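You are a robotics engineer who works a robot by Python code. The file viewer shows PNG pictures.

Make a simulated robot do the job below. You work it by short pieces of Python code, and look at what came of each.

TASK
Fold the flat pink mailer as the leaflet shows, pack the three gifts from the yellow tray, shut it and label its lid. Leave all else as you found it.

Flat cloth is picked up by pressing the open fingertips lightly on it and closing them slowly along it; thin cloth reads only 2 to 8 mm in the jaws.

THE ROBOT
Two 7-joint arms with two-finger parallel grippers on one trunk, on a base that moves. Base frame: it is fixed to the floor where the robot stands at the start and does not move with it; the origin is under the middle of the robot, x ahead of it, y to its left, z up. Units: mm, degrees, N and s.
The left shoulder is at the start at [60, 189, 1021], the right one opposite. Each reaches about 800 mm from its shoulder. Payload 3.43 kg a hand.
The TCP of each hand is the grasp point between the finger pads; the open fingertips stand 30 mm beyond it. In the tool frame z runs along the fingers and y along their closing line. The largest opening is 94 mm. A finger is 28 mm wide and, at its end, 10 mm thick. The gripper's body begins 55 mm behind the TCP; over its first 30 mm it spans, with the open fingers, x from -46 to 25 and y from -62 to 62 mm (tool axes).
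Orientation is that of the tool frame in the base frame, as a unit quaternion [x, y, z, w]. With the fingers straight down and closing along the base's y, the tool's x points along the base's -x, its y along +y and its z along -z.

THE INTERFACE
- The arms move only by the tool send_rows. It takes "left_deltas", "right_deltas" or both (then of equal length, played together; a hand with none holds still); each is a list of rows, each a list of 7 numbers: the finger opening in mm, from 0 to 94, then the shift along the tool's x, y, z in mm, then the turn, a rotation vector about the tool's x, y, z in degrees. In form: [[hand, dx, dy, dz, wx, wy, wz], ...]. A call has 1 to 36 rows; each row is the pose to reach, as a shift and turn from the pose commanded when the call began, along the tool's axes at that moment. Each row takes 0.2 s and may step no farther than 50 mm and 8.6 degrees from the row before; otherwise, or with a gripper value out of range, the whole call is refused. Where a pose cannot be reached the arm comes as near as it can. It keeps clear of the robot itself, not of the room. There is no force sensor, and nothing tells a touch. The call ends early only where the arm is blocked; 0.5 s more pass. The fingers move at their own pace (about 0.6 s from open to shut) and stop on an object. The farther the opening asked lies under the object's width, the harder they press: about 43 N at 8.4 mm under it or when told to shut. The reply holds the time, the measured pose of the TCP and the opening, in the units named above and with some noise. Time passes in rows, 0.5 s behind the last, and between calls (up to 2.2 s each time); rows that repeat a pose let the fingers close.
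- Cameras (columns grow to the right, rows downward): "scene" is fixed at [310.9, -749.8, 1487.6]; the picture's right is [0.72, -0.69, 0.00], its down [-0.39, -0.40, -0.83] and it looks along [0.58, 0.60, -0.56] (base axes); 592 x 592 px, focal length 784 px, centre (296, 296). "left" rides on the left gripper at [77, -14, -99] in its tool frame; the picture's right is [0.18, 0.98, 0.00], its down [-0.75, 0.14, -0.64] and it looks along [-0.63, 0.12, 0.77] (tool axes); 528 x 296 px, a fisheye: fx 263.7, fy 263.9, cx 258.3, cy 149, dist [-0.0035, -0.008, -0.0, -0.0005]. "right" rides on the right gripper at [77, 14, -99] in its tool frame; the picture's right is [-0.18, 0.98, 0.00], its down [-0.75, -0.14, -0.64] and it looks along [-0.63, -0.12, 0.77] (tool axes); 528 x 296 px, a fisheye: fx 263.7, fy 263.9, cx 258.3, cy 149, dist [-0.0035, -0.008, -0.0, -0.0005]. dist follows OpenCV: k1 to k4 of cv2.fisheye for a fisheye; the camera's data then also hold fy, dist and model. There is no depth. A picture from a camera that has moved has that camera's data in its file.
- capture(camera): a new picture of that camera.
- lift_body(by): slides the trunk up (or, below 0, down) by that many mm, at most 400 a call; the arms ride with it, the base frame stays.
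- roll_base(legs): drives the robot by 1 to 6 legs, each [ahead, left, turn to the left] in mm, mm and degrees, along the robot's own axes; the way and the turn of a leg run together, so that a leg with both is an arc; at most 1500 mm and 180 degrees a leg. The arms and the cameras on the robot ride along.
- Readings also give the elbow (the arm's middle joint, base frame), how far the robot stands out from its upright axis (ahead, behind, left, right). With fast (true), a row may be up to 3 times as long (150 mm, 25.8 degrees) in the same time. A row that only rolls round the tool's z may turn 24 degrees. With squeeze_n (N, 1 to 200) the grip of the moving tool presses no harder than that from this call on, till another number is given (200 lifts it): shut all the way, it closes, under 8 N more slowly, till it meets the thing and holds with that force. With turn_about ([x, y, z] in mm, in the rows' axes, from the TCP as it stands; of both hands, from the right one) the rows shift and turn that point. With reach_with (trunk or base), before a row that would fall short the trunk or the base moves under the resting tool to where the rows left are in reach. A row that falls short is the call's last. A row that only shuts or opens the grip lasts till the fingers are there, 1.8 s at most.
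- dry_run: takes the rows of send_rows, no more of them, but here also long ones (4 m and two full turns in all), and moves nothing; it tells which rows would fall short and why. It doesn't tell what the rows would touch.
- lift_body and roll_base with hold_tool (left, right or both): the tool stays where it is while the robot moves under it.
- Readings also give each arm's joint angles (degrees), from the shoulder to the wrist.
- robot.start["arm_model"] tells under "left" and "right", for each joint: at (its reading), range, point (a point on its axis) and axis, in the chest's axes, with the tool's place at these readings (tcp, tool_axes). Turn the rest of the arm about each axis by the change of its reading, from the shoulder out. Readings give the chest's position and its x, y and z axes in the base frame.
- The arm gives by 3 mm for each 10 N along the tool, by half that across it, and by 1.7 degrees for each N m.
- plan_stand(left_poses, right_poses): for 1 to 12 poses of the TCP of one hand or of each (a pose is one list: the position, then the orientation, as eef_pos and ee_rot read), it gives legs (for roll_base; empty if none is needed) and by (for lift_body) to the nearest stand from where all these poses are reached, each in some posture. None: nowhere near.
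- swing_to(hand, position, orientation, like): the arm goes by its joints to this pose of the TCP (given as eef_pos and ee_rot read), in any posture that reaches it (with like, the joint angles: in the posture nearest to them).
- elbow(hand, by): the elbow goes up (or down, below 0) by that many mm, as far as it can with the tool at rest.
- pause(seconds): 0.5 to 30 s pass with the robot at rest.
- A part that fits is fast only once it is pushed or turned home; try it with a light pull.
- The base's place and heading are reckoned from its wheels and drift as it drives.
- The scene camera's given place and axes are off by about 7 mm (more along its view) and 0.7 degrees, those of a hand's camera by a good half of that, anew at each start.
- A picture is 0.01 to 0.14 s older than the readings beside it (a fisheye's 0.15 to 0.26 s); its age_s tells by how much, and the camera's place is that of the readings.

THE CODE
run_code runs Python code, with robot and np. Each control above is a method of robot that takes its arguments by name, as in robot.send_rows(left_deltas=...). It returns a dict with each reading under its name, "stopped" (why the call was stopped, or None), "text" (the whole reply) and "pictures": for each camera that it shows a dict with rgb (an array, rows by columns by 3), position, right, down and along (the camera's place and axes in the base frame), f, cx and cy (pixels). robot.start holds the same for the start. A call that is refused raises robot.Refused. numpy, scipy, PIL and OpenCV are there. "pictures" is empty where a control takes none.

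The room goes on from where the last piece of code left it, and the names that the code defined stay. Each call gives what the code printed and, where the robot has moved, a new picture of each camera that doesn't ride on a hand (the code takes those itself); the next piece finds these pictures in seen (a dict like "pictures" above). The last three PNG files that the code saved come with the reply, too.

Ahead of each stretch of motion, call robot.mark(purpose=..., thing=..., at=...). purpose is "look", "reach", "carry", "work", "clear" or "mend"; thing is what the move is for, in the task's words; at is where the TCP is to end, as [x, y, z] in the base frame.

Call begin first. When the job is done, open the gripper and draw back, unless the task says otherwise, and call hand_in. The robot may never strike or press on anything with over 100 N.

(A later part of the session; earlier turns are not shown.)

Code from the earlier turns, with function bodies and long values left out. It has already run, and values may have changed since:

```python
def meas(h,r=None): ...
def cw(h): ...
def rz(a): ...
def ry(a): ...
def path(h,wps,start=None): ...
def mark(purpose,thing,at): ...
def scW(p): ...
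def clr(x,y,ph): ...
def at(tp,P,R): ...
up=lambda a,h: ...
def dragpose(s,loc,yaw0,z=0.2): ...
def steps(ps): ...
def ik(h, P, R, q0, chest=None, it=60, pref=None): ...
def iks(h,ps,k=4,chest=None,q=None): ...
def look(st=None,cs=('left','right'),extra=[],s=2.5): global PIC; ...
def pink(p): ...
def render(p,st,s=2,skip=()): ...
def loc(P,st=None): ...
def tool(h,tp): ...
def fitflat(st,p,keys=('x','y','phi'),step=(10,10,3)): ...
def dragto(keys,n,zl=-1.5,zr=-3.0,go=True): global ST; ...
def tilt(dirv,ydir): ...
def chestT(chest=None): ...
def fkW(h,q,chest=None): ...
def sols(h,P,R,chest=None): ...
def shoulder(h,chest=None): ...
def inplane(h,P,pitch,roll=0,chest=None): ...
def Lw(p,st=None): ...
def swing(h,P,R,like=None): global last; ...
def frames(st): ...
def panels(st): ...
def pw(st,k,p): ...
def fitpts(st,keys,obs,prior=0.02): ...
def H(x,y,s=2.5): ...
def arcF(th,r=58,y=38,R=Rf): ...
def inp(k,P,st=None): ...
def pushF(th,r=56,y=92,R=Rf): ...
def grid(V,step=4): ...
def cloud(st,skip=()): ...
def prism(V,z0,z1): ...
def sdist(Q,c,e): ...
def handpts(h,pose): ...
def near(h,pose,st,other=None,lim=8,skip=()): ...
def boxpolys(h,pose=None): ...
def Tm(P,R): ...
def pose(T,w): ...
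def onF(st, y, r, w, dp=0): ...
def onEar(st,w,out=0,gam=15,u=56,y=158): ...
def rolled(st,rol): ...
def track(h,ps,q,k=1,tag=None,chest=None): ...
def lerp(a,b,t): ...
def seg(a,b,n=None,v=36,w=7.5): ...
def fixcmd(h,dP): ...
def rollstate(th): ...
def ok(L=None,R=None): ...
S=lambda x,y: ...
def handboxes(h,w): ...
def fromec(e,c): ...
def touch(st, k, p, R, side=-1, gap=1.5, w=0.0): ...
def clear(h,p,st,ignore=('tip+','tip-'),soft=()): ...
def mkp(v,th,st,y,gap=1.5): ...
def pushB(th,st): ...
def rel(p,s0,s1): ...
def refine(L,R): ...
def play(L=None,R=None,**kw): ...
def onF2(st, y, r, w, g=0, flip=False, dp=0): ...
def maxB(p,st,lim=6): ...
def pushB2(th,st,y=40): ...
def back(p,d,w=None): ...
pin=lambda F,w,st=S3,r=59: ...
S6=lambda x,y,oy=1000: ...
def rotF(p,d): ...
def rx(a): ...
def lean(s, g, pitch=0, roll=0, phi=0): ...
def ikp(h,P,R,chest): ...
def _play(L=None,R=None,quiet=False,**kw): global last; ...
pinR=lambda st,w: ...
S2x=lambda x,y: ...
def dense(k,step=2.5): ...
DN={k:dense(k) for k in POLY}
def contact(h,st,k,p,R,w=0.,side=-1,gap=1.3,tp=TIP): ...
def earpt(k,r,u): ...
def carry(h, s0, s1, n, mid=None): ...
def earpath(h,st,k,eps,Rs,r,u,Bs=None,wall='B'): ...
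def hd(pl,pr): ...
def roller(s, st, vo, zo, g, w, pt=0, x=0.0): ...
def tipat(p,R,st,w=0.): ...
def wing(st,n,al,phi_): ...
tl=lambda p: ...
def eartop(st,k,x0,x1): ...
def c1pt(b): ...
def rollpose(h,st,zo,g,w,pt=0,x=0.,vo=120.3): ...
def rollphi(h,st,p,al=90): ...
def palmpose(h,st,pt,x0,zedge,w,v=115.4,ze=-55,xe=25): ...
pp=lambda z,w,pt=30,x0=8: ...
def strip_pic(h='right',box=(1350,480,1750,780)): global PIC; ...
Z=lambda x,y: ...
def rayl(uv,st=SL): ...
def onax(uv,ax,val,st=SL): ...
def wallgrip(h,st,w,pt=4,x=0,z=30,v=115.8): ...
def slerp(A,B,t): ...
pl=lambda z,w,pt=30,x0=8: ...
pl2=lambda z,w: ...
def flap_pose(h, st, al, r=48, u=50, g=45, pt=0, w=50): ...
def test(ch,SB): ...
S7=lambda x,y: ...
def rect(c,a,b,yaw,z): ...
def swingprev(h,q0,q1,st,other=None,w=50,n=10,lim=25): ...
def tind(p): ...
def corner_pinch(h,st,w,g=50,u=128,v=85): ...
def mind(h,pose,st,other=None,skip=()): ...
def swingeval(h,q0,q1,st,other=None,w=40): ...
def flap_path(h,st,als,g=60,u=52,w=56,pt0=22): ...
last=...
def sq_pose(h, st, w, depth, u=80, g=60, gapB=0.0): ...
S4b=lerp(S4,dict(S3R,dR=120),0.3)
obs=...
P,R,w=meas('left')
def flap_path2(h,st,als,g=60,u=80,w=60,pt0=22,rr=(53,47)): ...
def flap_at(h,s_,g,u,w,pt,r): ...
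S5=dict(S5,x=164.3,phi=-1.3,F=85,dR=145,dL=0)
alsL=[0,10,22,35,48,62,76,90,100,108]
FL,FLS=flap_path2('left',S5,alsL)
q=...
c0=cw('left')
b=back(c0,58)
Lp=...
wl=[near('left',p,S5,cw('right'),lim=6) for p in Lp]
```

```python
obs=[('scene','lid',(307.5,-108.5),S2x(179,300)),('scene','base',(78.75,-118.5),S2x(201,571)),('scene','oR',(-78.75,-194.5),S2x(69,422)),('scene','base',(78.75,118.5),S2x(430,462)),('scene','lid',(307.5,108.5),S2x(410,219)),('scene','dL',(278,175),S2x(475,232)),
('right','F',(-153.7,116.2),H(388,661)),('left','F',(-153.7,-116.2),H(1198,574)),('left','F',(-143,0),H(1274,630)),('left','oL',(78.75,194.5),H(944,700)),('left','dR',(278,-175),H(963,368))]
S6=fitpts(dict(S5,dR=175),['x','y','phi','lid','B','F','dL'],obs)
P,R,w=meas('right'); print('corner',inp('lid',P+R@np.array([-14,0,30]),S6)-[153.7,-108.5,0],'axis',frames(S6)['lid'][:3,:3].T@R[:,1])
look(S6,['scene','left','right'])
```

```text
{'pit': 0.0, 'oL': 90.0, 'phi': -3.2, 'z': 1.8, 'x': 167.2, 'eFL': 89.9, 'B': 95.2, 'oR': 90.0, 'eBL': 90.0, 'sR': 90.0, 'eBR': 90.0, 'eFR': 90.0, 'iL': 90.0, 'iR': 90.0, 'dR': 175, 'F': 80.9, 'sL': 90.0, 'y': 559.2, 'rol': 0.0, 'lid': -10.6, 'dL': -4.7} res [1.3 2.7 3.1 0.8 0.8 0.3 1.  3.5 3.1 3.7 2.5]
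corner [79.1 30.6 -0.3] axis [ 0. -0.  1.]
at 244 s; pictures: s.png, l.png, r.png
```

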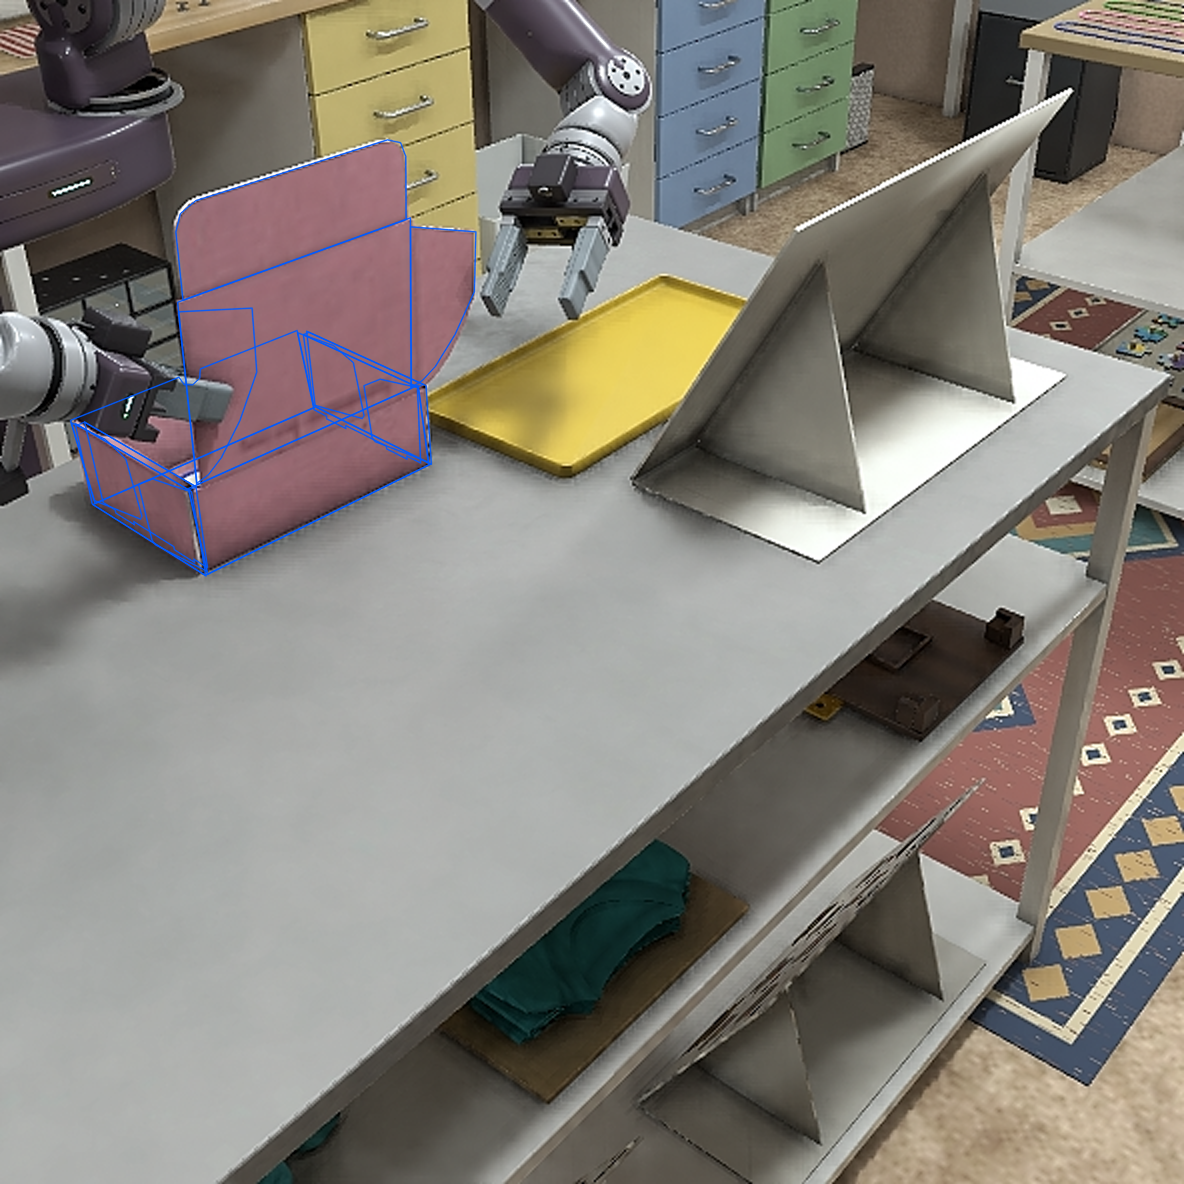

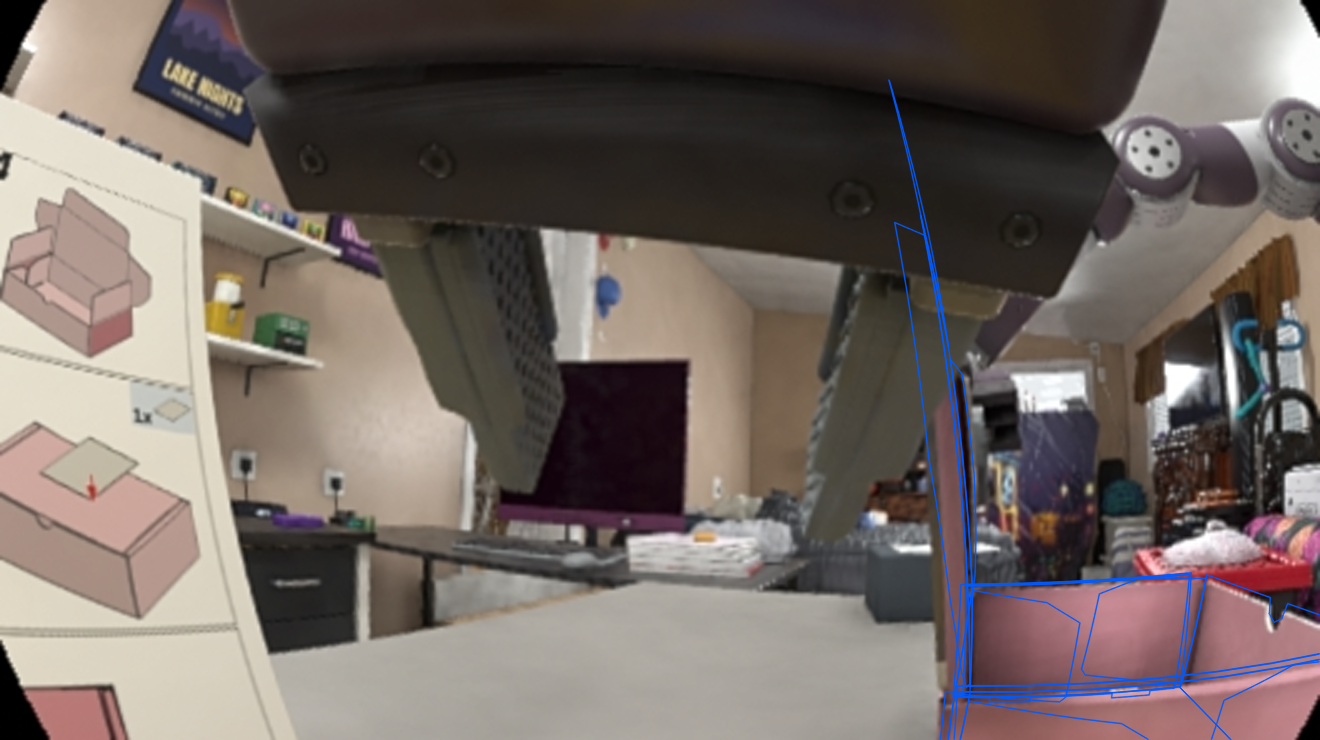

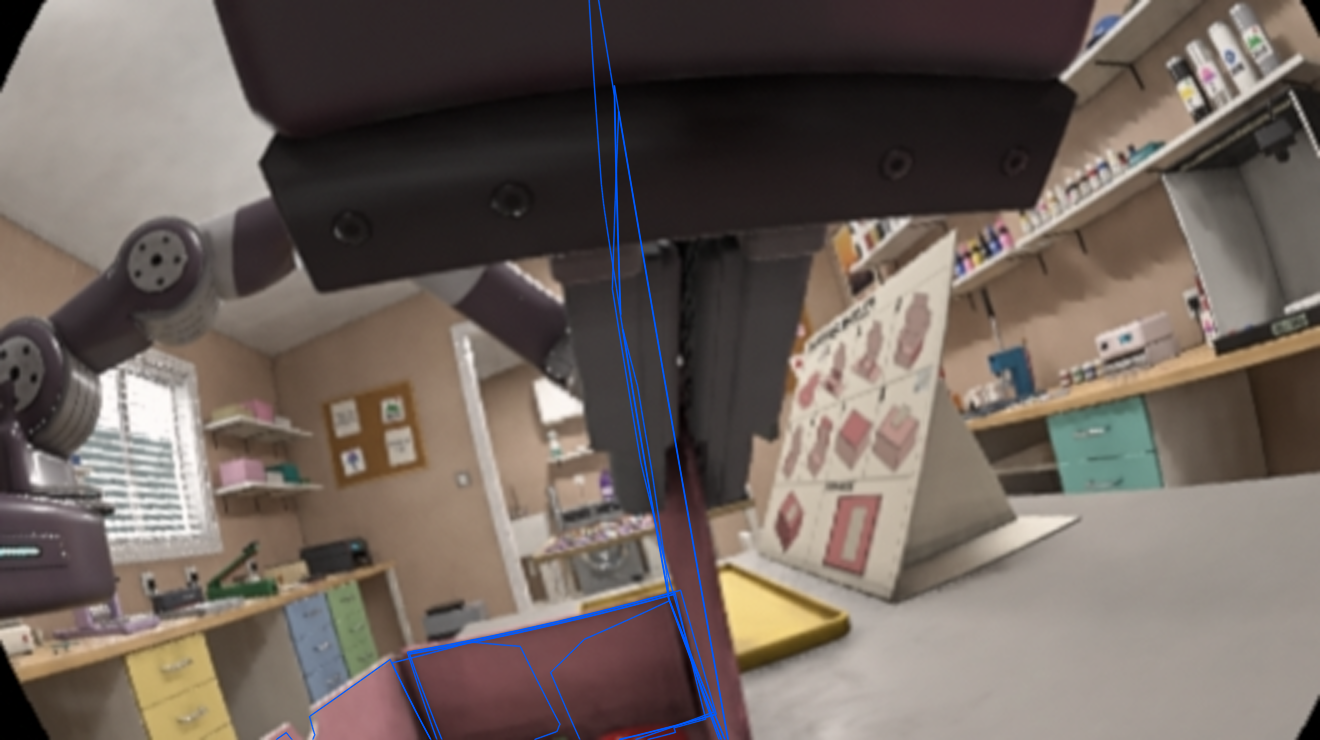

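```python
S6=fitpts(dict(S5,dR=175,B=88.5,F=85,dL=-3),['x','y','phi','lid'],obs)
P,R,w=meas('right'); print('corner',inp('lid',P+R@np.array([-14,0,30]),S6)-[153.7,-108.5,0])
# the push will swing the left side forward a little: plan for the middle of that play
S6p=dict(S6,phi=S6['phi']+1.2); d=pw(S6,'lid',(233,-90))-pw(S6p,'lid',(233,-90)); S6p['x']+=d[0]; S6p['y']+=d[1]; print(d)
FL,FLS=flap_path2('left',S6p,alsL)
print([near('left',p,s,cw('right'),lim=6,skip=('dL',)) for p,s in zip(FL,FLS)])
if ok(FL):
    mark('work','left dust flap',FL[-1][0]); play(FL)
look(FLS[-1],['scene','left','right'])
```

```text
{'pit': 0.0, 'oL': 90.0, 'phi': -3.4, 'z': 1.8, 'x': 164.7, 'eFL': 89.9, 'B': 88.5, 'oR': 90.0, 'eBL': 90.0, 'sR': 90.0, 'eBR': 90.0, 'eFR': 90.0, 'iL': 90.0, 'iR': 90.0, 'dR': 175, 'F': 85, 'sL': 90.0, 'y': 559.9, 'rol': 0.0, 'lid': -1.5, 'dL': -3} res [1.2 1.4 2.5 0.6 1.3 1.  3.3 2.5 3.3 5.3 2.3]
corner [78.4 30.3  2.3]
[-2.  -1.7  0. ]
['', '', '', '', '', '', '', '', '', '']
left at [238.4 681.2 158.2] err [ 0.5 -1.6 -2.1] rot err [0.4 0.2 0.1] w 59.3 q [15.0, 59.6, 3.0, 75.3, -122.6, -78.3, 44.4]
right at [242.2 444.2 157.4] err [ 0.6  0.1 -1.9] rot err [-0.  -0.1  0.7] w 7.0 q [9.6, 49.6, 28.6, 54.5, -120.5, -78.9, 53.3]
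chest [-303.9  556.7  317.2] t 246.7
at 247 s; pictures: scene, s.png, l.png, r.png
```

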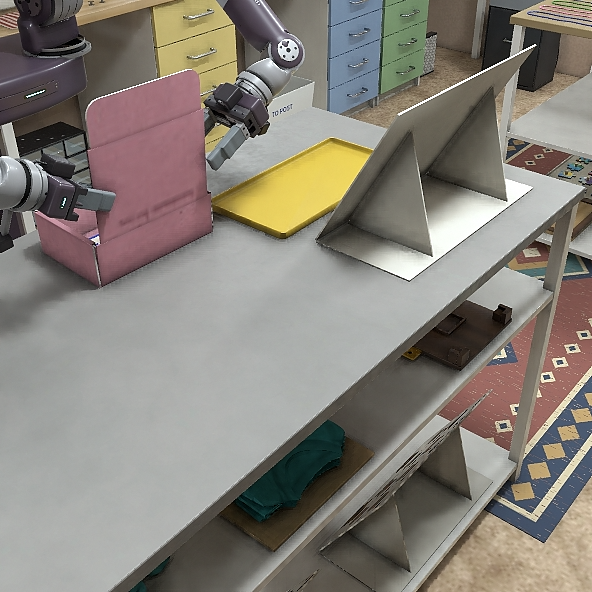

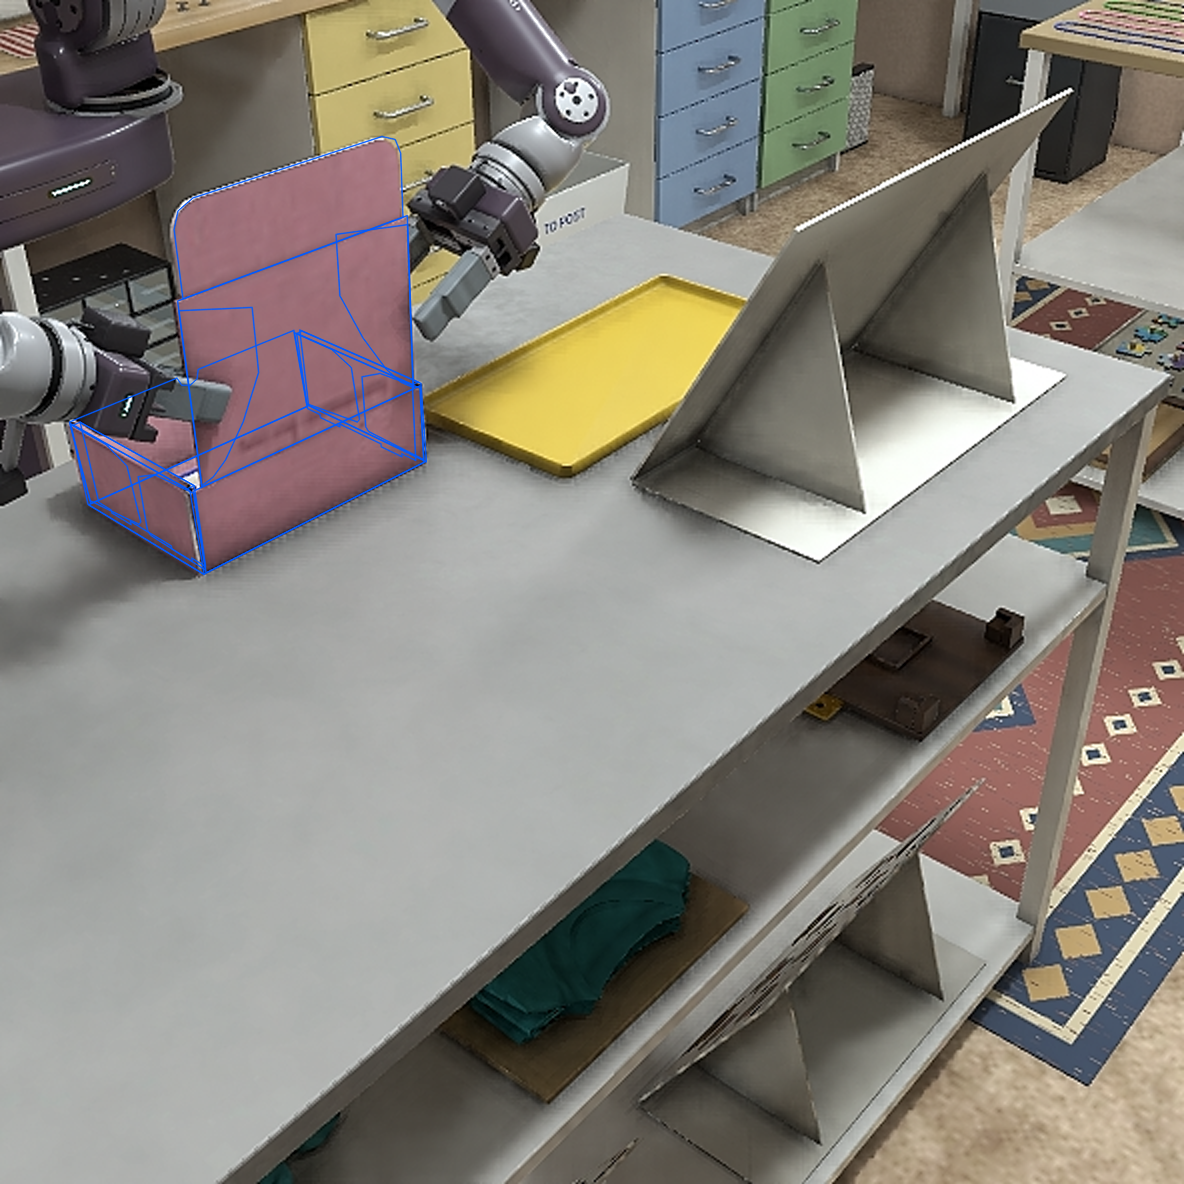

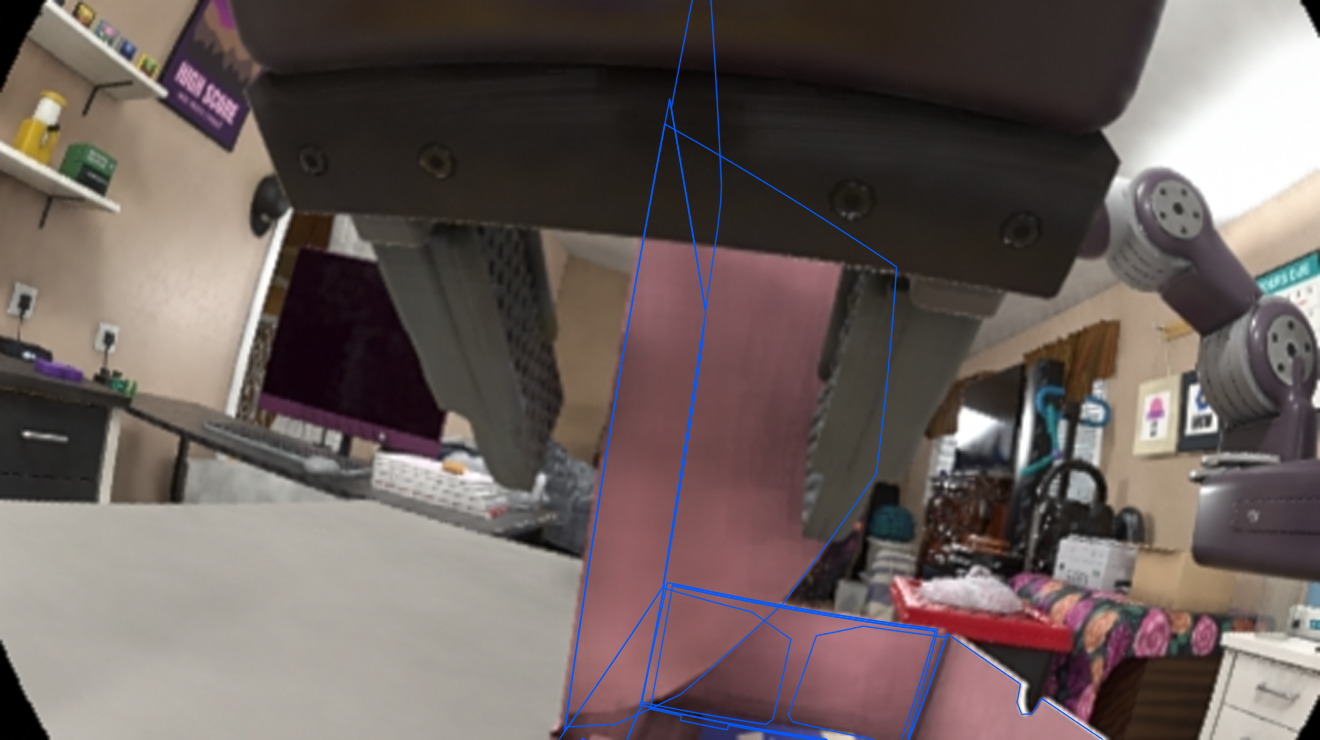

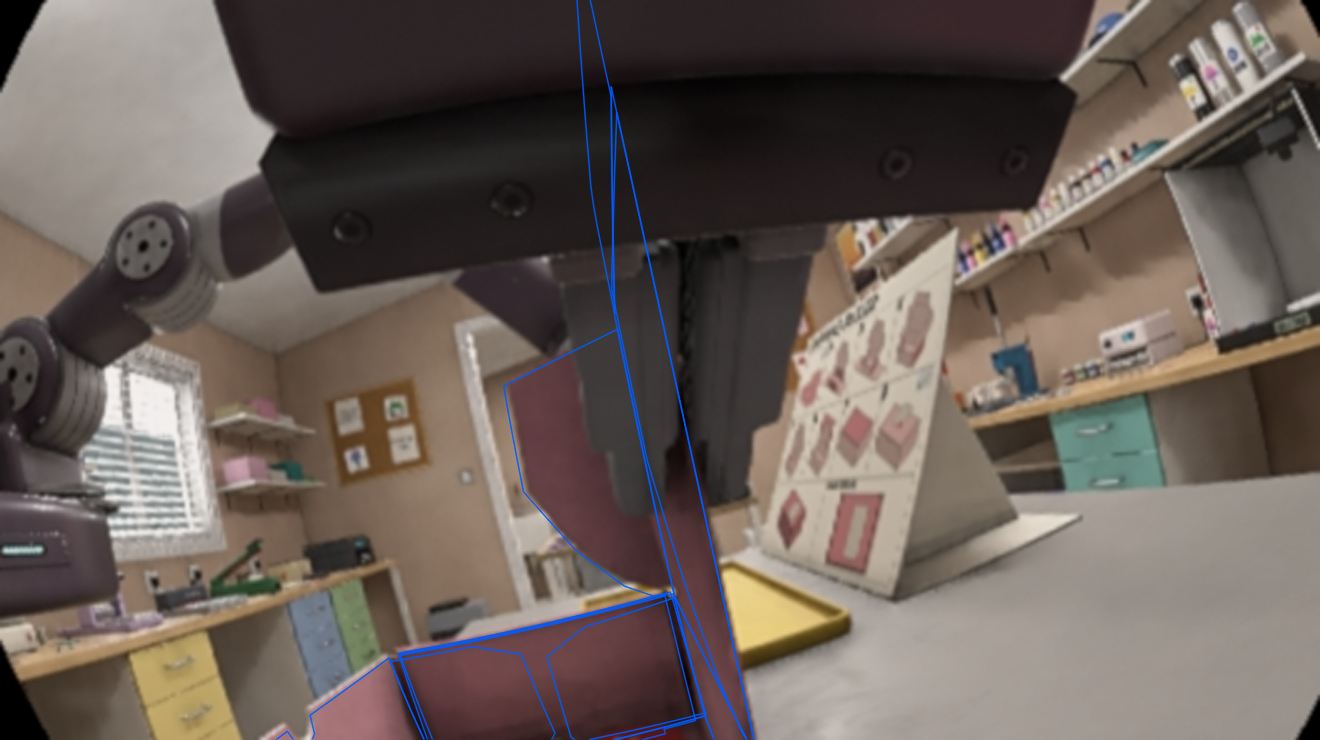

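```python
S7=dict(FLS[-1]); print({k:round(v,1) for k,v in S7.items() if k in('x','y','phi','B','lid','dL','dR','F')})
def lidrel(p,s0,s1,k='lid'): return pose(frames(s1)[k]@np.linalg.inv(frames(s0)[k])@Tm(p[0],p[1]),p[2])
TH=43.; pl0,pr0=cw('left'),cw('right'); Lp=[];Rp=[];sts=[]
for t in np.arange(1,9)/8:
    s=dict(S7,lid=S7['lid']+(TH-S7['lid'])*t); sts.append(s)
    a=lidrel(pl0,S7,s); b=lidrel(pr0,S7,s); Fl=frames(s)['lid']; Fd=frames(s)['dL']
    a=(a[0]+Fl[:3,0]*18*t-Fd[:3,1]*4*t,a[1],a[2]); b=(b[0]+[0,0,0.8*t],b[1],b[2])
    Lp.append(a);Rp.append(b)
    print(round(s['lid']),a[0].round(),near('left',a,s,b,lim=9,skip=('dL',)),'|',b[0].round(),near('right',b,s,lim=9,skip=('dR','lid')))
iks('left',Lp,2); iks('right',Rp,2); print(ok(Lp,Rp))
```

```text
{'phi': -2.2, 'x': np.float64(162.7), 'B': 88.5, 'dR': 175, 'F': 85, 'y': np.float64(558.2), 'lid': -1.5, 'dL': 108}
4 [230. 683. 161.]  | [234. 444. 159.] 
10 [222. 684. 161.]  | [226. 445. 158.] 
15 [214. 684. 161.]  | [218. 445. 157.] 
21 [206. 685. 159.]  | [210. 445. 154.] 
26 [198. 685. 157.]  | [203. 446. 151.] 
32 [189. 686. 154.]  | [196. 446. 148.] 
37 [181. 686. 150.]  | [189. 446. 143.] 
43 [173. 687. 145.]  | [183. 446. 138.] 
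left 1 [222. 684. 161.] [  16.   46.   23.   73. -118.  -74.   30.] 0.0
left 3 [206. 685. 159.] [  18.   40.   27.   81. -112.  -70.   12.] 0.0
left 5 [189. 686. 154.] [  19.   39.   27.   90. -104.  -68.   -8.] 0.0
left 7 [173. 687. 145.] [ 21.  39.  27.  96. -97. -69. -28.] 0.0
right 1 [226. 445. 158.] [  10.   43.   31.   66. -115.  -72.   36.] 0.0
right 3 [210. 445. 154.] [  11.   40.   29.   78. -107.  -67.   17.] 0.0
right 5 [196. 446. 148.] [ 12.  39.  28.  88. -99. -65.  -4.] 0.0
right 7 [183. 446. 138.] [ 13.  40.  28.  95. -90. -66. -24.] 0.0
True
at 247 s; pictures: scene
```

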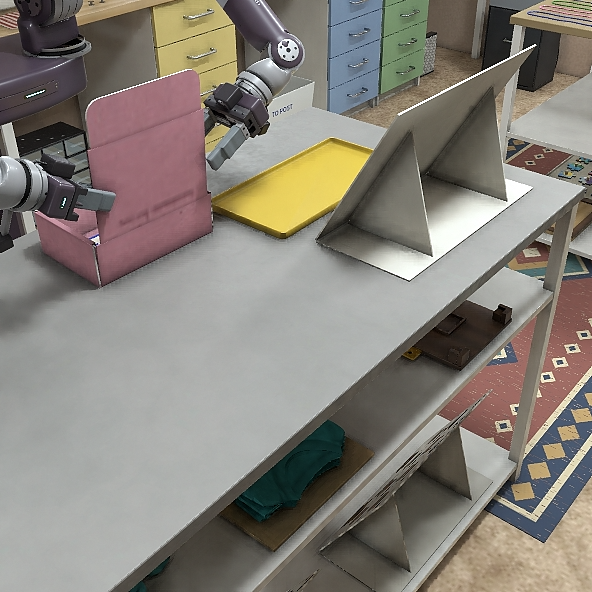

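```python
mark('work','lid of the mailer',Rp[-1][0]); play(Lp,Rp)
S8=sts[-1]
look(S8,['scene','left','right'])
```

```text
left at [172.  685.2 146.4] err [-1.3 -1.3  1.3] rot err [ 0.1  0.  -0.1] w 59.7 q [20.9, 42.2, 21.8, 100.2, -96.8, -68.9, -28.6]
right at [180.2 444.6 141.3] err [-2.8 -1.7  3.2] rot err [-0.1 -0.1 -0.2] w 6.9 q [13.1, 24.3, 57.1, 73.5, -93.8, -66.0, -15.6]
chest [-305.4  557.2  316.9] t 249.5
at 250 s; pictures: scene, s.png, l.png, r.png
```

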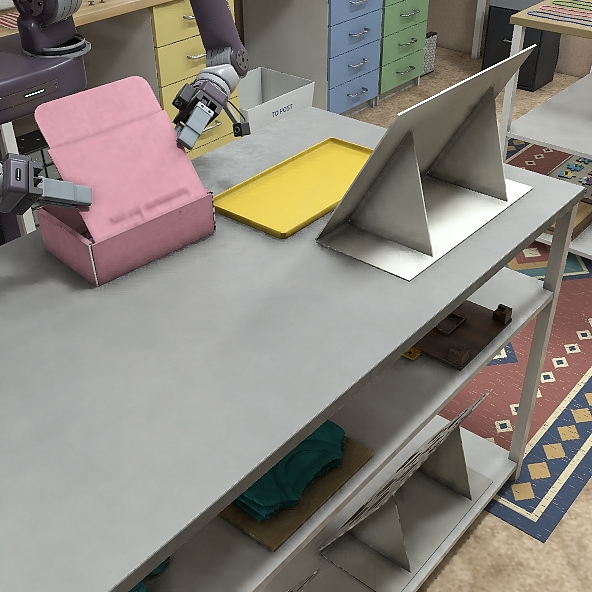

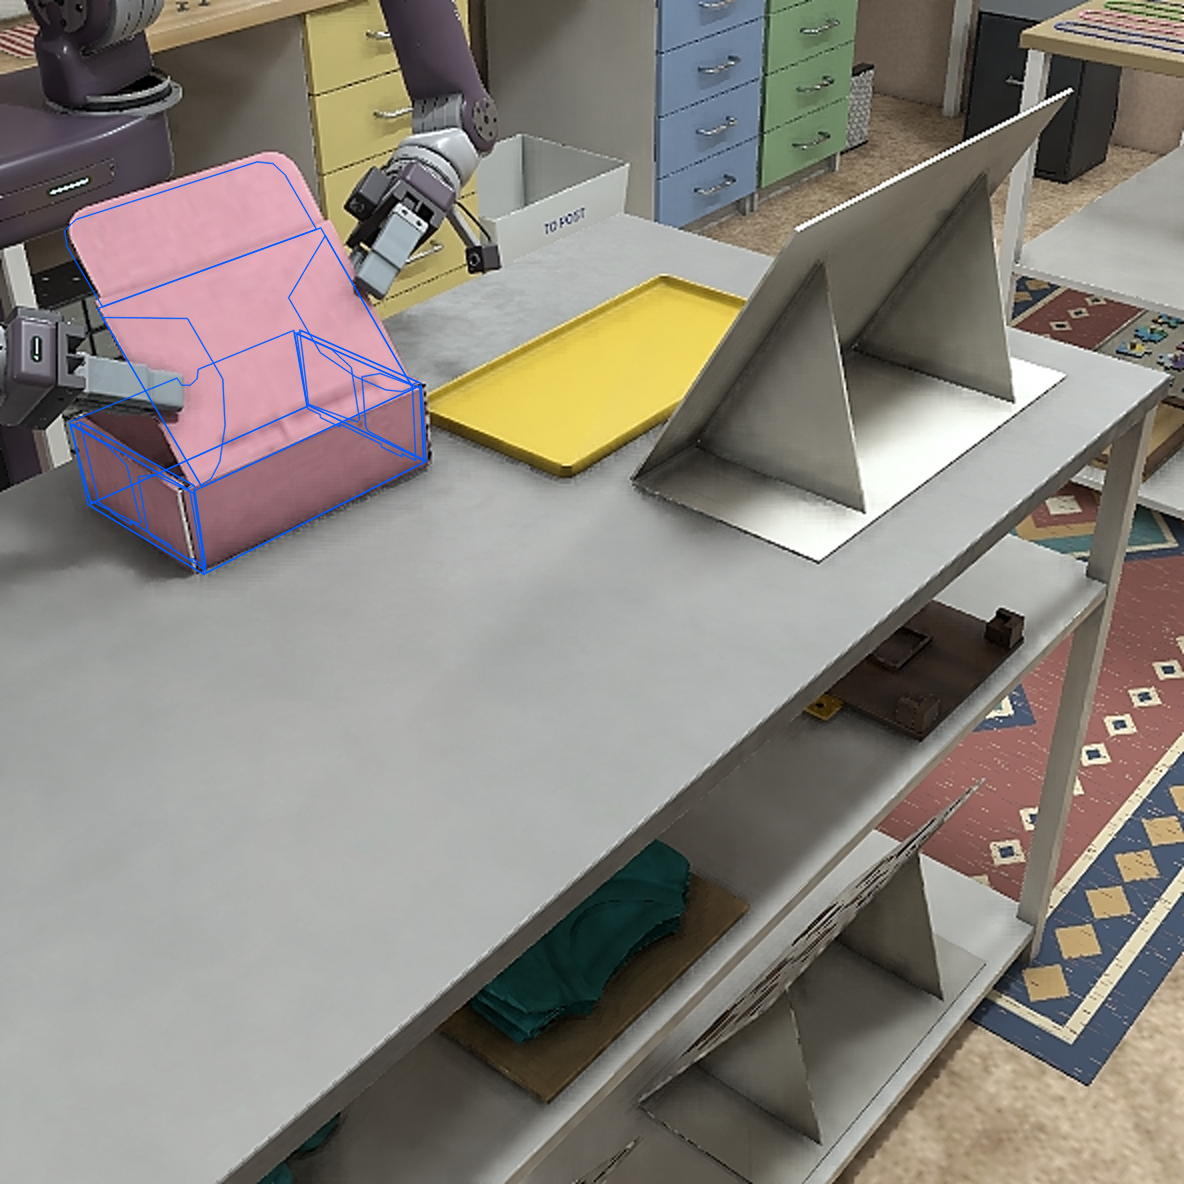

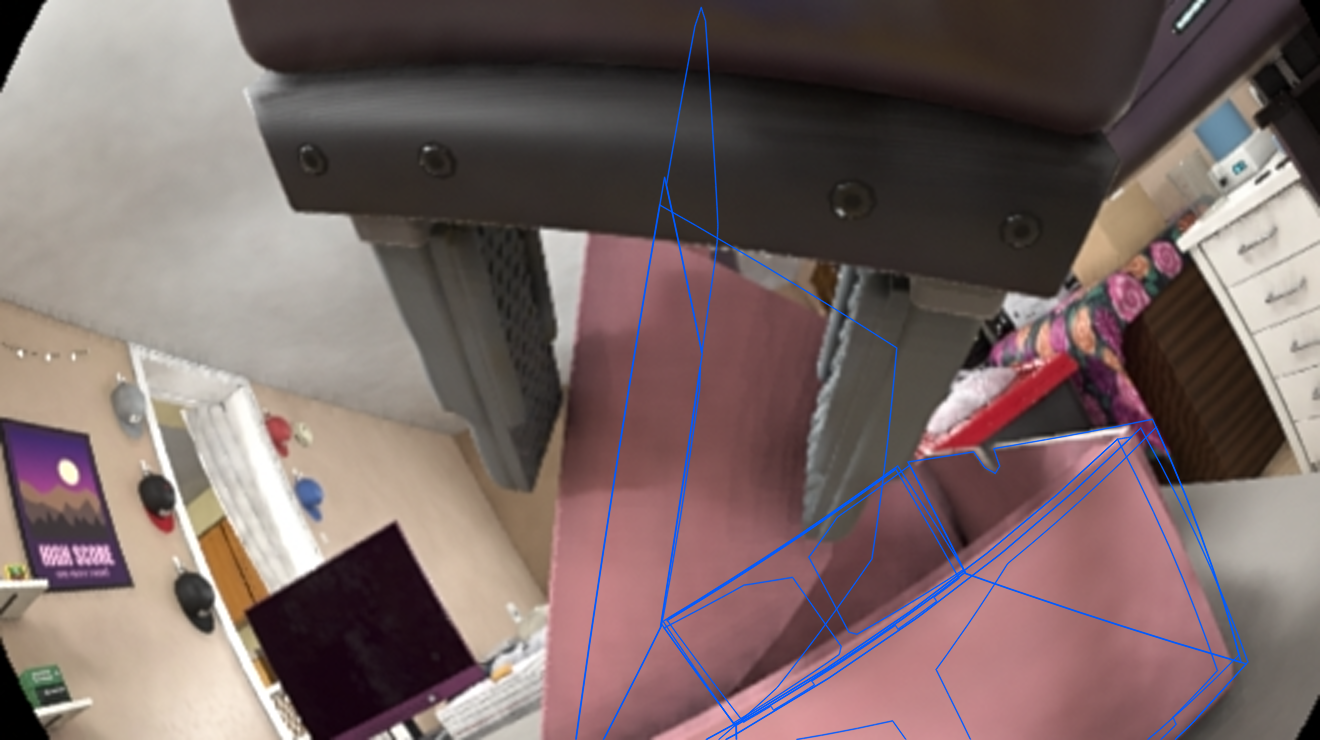

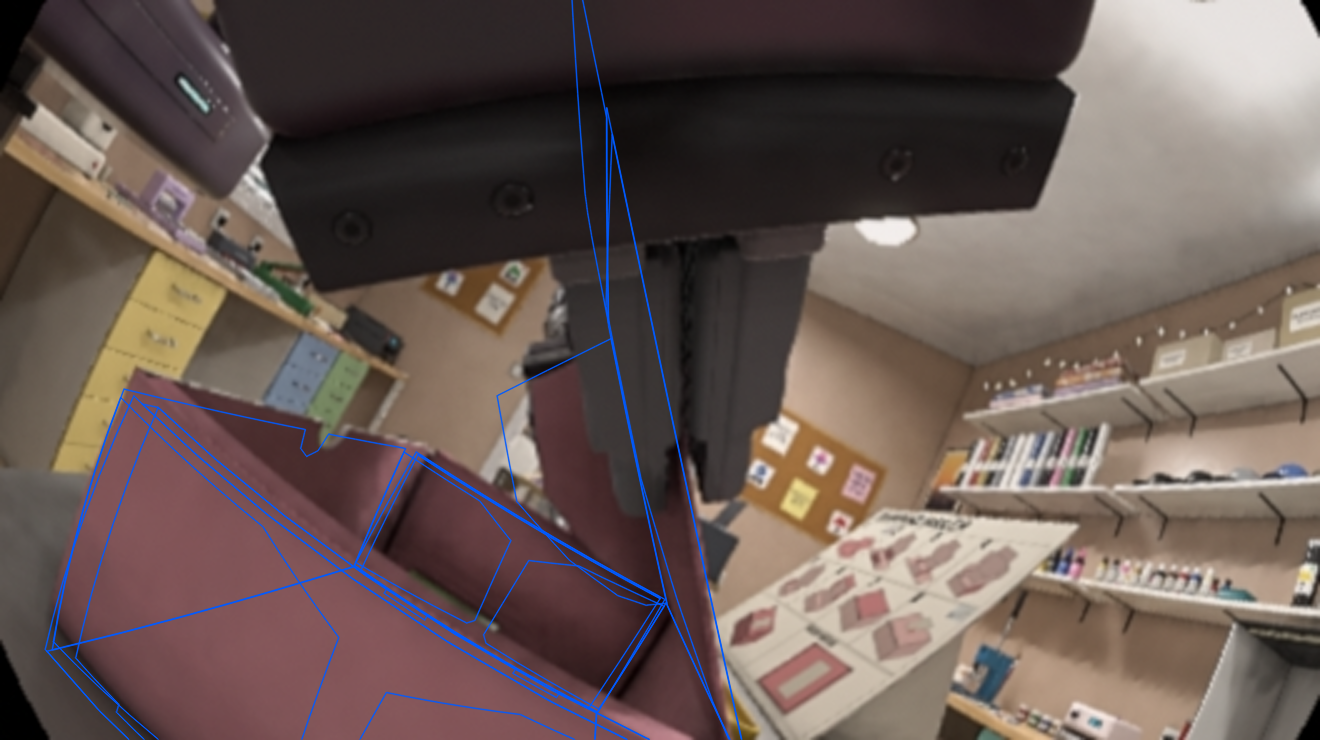

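```python
obs=[('scene','lid',(307.5,-108.5),S2x(97,302)),('scene','base',(78.75,-118.5),S2x(196,569)),('scene','oR',(-78.75,-194.5),S2x(70,420)),('scene','base',(78.75,118.5),S2x(431,461)),('scene','lid',(307.5,108.5),S2x(328,221)),('scene','B',(153.7,-116.2),S2x(187,487)),('scene','B',(153.7,116.2),S2x(424,385)),
('right','F',(-143,0),H(326,447)),('left','F',(-143,0),H(993,472)),('right','oR',(-78.75,-194.5),H(135,371)),('right','base',(-78.75,-118.5),H(54,630)),('left','oL',(-78.75,194.5),H(1131,432)),('left','base',(-78.75,118.5),H(1236,665)),('right','dL',(278,175),H(528,386)),('right','F',(-153.7,116.2),H(422,442))]
S9=fitpts(S8,['x','y','z','phi','pit','rol','lid','dL'],obs,prior=0.05)
for k,p in(('base',(78.75,-118.5)),('base',(78.75,118.5)),('base',(-78.75,-118.5)),('base',(-78.75,118.5))): print(pw(S9,k,p).round(1))
for h,s in(('right',-1),('left',1)):
    P,R,w=meas(h); print(h,inp('lid',P+R@np.array([-14,0,30]),S9)-[153.7,s*108.5,0],frames(S9)['lid'][:3,:3].T@R[:,1])
look(S9,['scene','left','right'])
```

```text
{'pit': -0.3, 'oL': 90.0, 'phi': -4.7, 'z': 5.3, 'x': 163.8, 'eFL': 89.9, 'B': 88.5, 'oR': 90.0, 'eBL': 90.0, 'sR': 90.0, 'eBR': 90.0, 'eFR': 90.0, 'iL': 90.0, 'iR': 90.0, 'dR': 175, 'F': 85, 'sL': 90.0, 'y': 559.3, 'rol': 0.2, 'lid': 41.5, 'dL': 123.4} res [0.7 0.7 2.1 1.6 0.6 0.2 1.1 3.3 2.  4.8 1.1 3.7 3.  1.4 2.5]
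[232.6 434.7   4.5]
[252.  670.9   5.3]
[ 75.6 447.7   5.3]
[ 95.  683.9   6.1]
right [80.8 29.   4.3] [ 0. -0.  1.]
left [100.4 -14.7  20.6] [ 0.  0. -1.]
at 250 s; pictures: s.png, l.png, r.png
```

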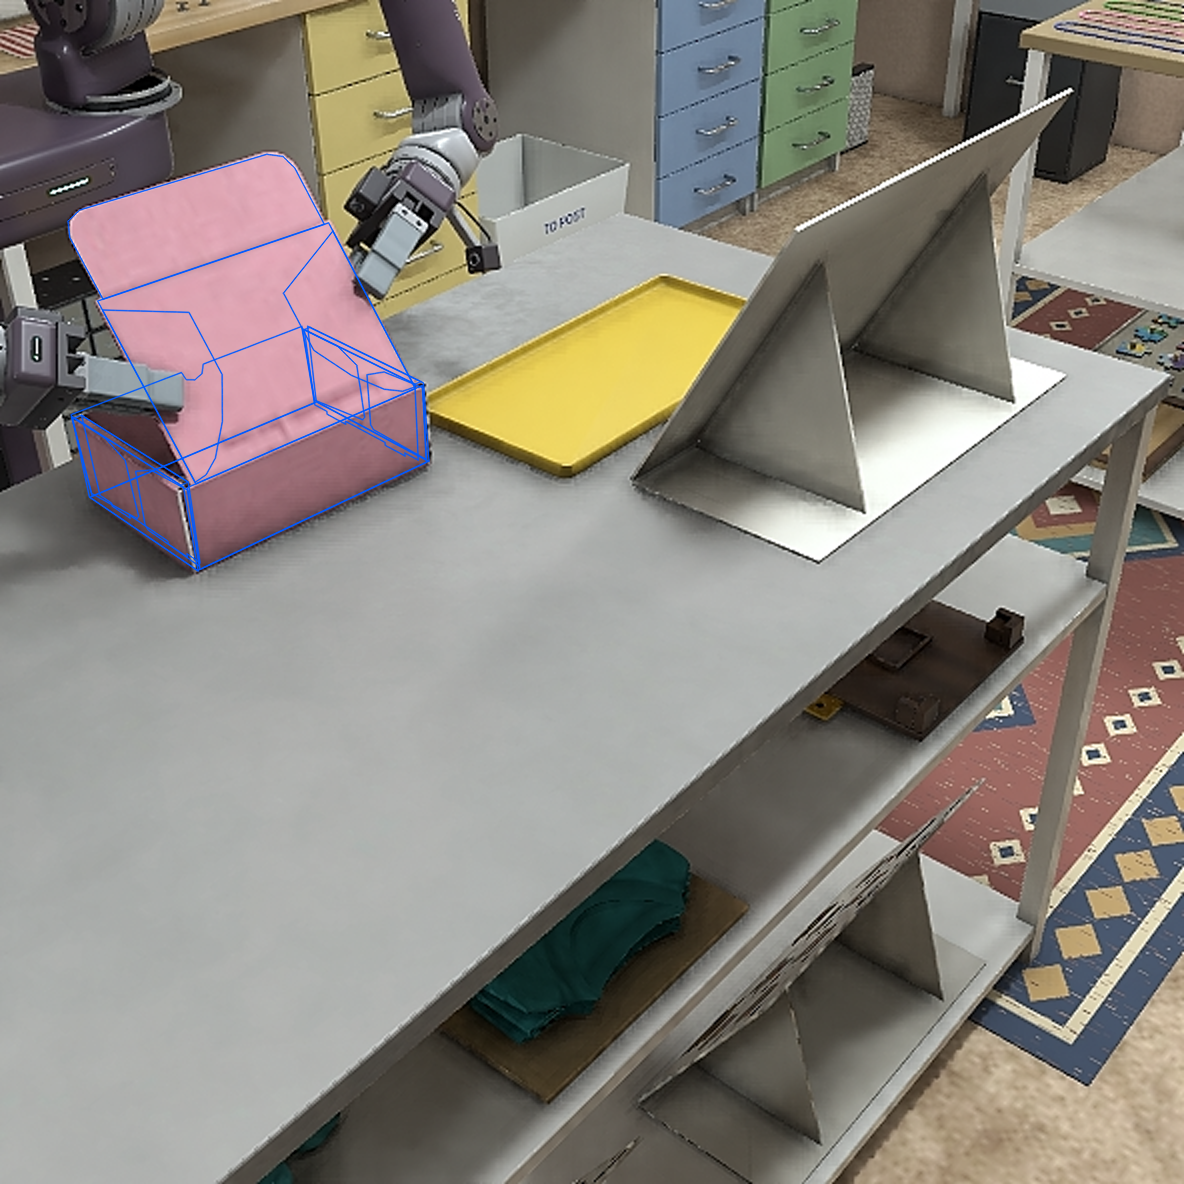

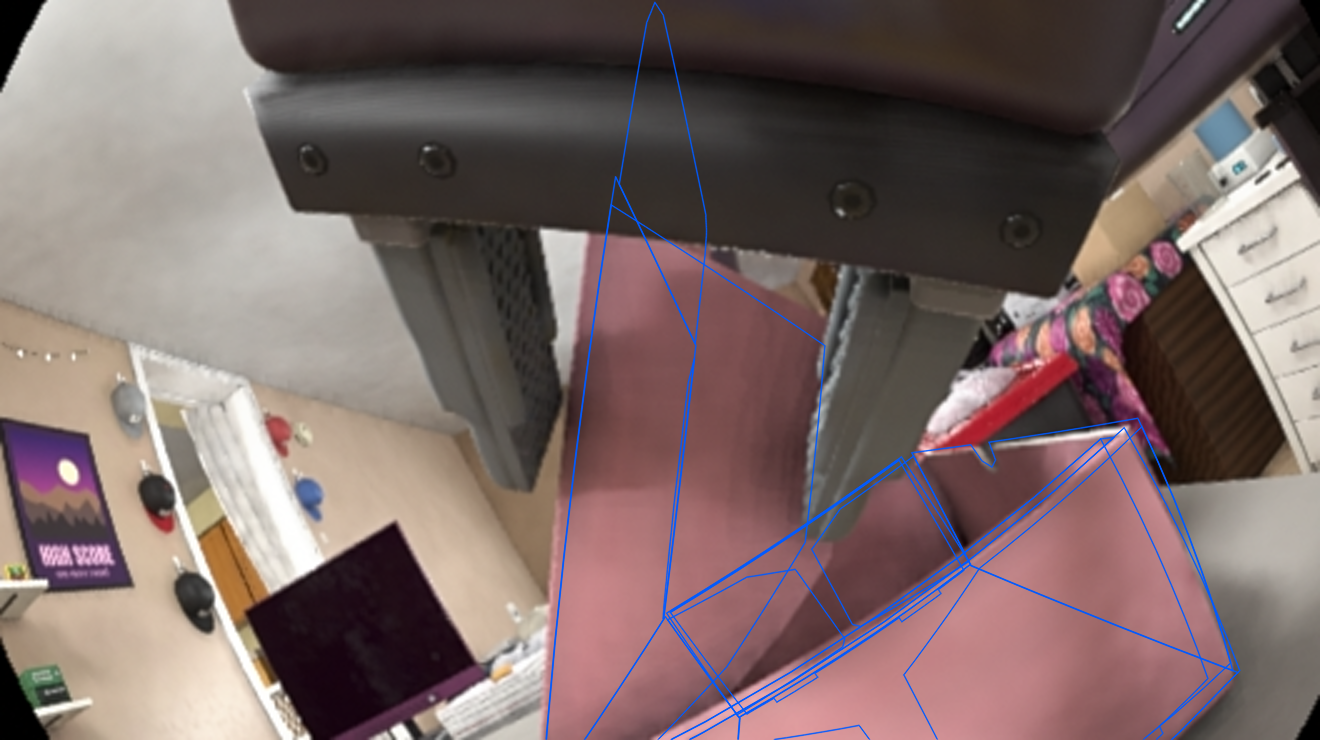

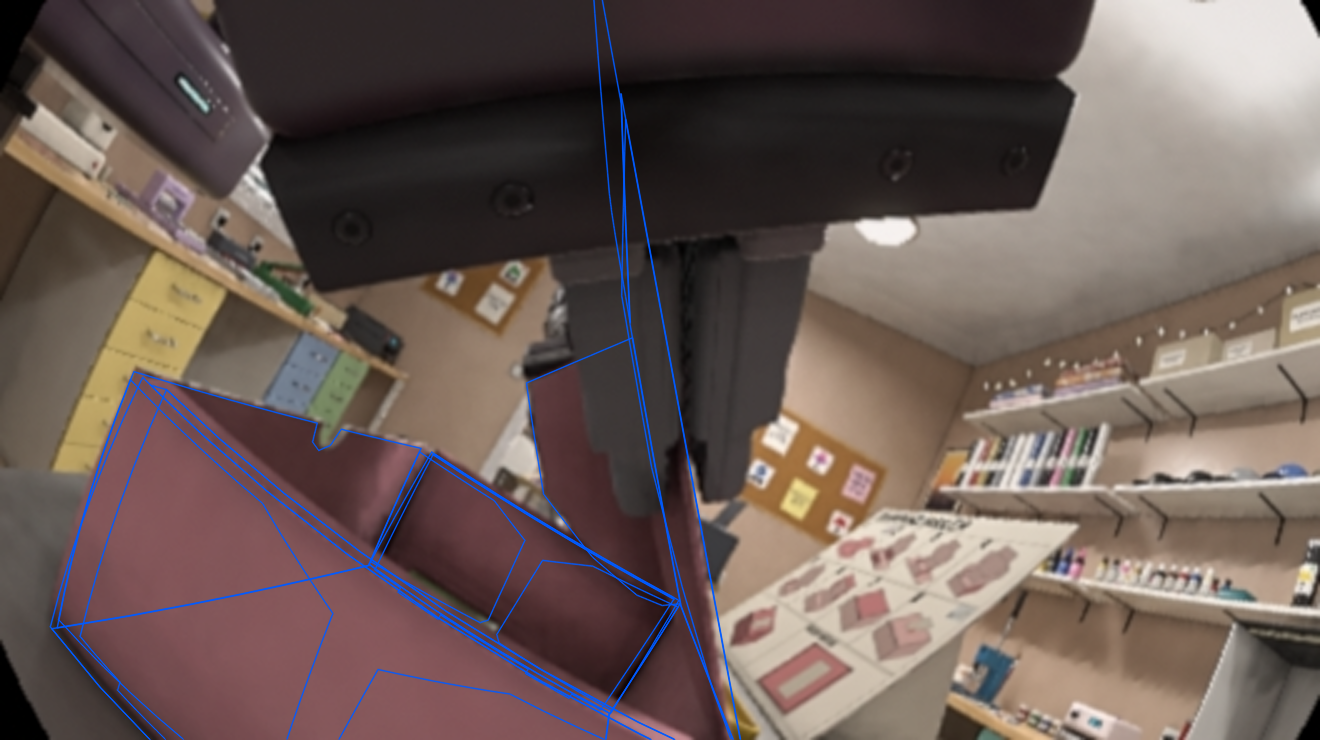

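```python
S10=dict(S9,z=1.8,pit=0,rol=0,lid=44.5,dL=92,tuck=0)
WC=5.
def tuck_pose(st,s=40,v=-45,g=45,pt=10,gap=1.1):
    R=lean(1,g,pt,90,st['phi']); tp=(14,WC/2+10,30)   # rear finger's rear lower corner
    return contact('left',st,'tuck',(307.5+s,v),R,WC,side=-1,gap=gap,tp=tp)
pr0=cw('right'); Rend=lidrel(pr0,dict(S9,pit=0,rol=0),dict(S9,pit=0,rol=0,lid=44.5)); Rend=(Rend[0]+[0,0,-3.6],Rend[1],Rend[2])
taus=[0,12,24,36,48,60,72,84,94]; TS=[dict(S10,tuck=t) for t in taus]; TP=[tuck_pose(s) for s in TS]
q=np.array(last['left_joint angles'])
for p,s in zip(TP,TS):
    q,e=ik('left',p[0],p[1],q); print(s['tuck'],p[0].round(),q.round(),round(e,1),near('left',p,s,Rend,lim=8))
c0=cw('left'); n0=-frames(S10)['tuck'][:3,2]; yv=rz(S10['phi'])[:,1]
Lp=path('left',[(c0[0]+yv*16,c0[1],60,1),(c0[0]+yv*36+[0,0,8],c0[1],50,1),(c0[0]+yv*42+[10,0,55],slerp(c0[1],TP[0][1],0.3),20,2),(TP[0][0]+n0*45+yv*110+[8,0,-6],slerp(c0[1],TP[0][1],0.8),WC,3),(TP[0][0]+n0*25+yv*30,TP[0][1],WC,2),(TP[0][0]+n0*9,TP[0][1],WC,1)])
for p in Lp: print(p[0].round(),near('left',p,S10,Rend,lim=10))
Rp=path('right',[(pr0[0]+[0,0,-3.6],pr0[1],0,1),(None,None,None,1),(Rend[0],Rend[1],0,2)])
print(ok(Lp+TP,Rp))
```

```text
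0 [107. 528. 262.] [ -11.   16.    8.  119. -107.  -44.   43.] 0.0 tip-/tuck:1
12 [ 96. 529. 255.] [ -11.   15.   10.  121. -105.  -44.   40.] 0.0 tip-/tuck:1
24 [ 88. 530. 246.] [ -11.   15.   10.  123. -102.  -43.   36.] 0.0 tip+/tuck:8 tip-/tuck:1
36 [ 82. 530. 234.] [-11.  16.  11. 124. -99. -42.  32.] 0.0 tip+/tuck:5 tip-/tuck:0
48 [ 79. 531. 221.] [-11.  17.  12. 125. -95. -42.  28.] 0.0 tip+/tuck:3 tip-/tuck:1
60 [ 80. 530. 210.] [-11.  19.  12. 125. -93. -42.  25.] 0.0 tip+/tuck:1 tip-/tuck:2
72 [ 83. 530. 202.] [-11.  20.  13. 124. -92. -42.  23.] 0.0 tip+/tuck:1 tip-/tuck:6
84 [ 87. 530. 195.] [-11.  22.  13. 123. -91. -42.  22.] 0.0 tip+/tuck:1
94 [ 92. 530. 190.] [-11.  23.  14. 122. -91. -42.  21.] 0.0 tip+/tuck:1
[175. 702. 145.] tip-/dL:3
[176. 722. 153.] 
[182. 725. 177.] 
[187. 728. 200.] 
[177. 697. 229.] 
[167. 666. 258.] 
[157. 635. 287.] 
[143. 596. 283.] 
[128. 557. 279.] 
[114. 528. 268.] tip-/tuck:10
True
at 250 s; pictures: scene
```

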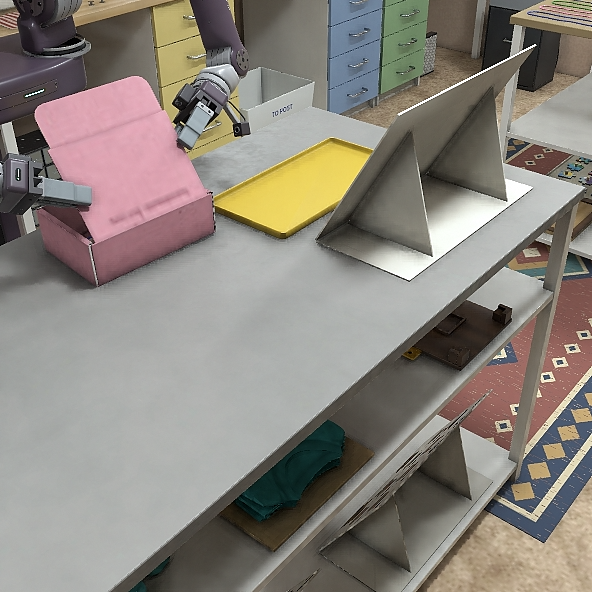

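```python
mark('reach','tuck of the lid',Lp[-1][0]); play(Lp,Rp)
look(S10,['scene','left','right'])
```

```text
left at [115.4 525.6 268.9] err [ 1.5 -2.2  0.8] rot err [ 0.3 -0.2  0.2] w 5.4 q [-10.8, 15.5, 9.5, 116.0, -109.2, -44.5, 46.2]
right at [178.  446.7 134. ] err [-2.1  0.1  2.3] rot err [-0.3 -0.3  0.1] w 6.9 q [13.1, 24.4, 58.8, 73.1, -91.8, -66.3, -20.6]
chest [-305.6  557.4  317.5] t 252.0
at 252 s; pictures: scene, s.png, l.png, r.png
```

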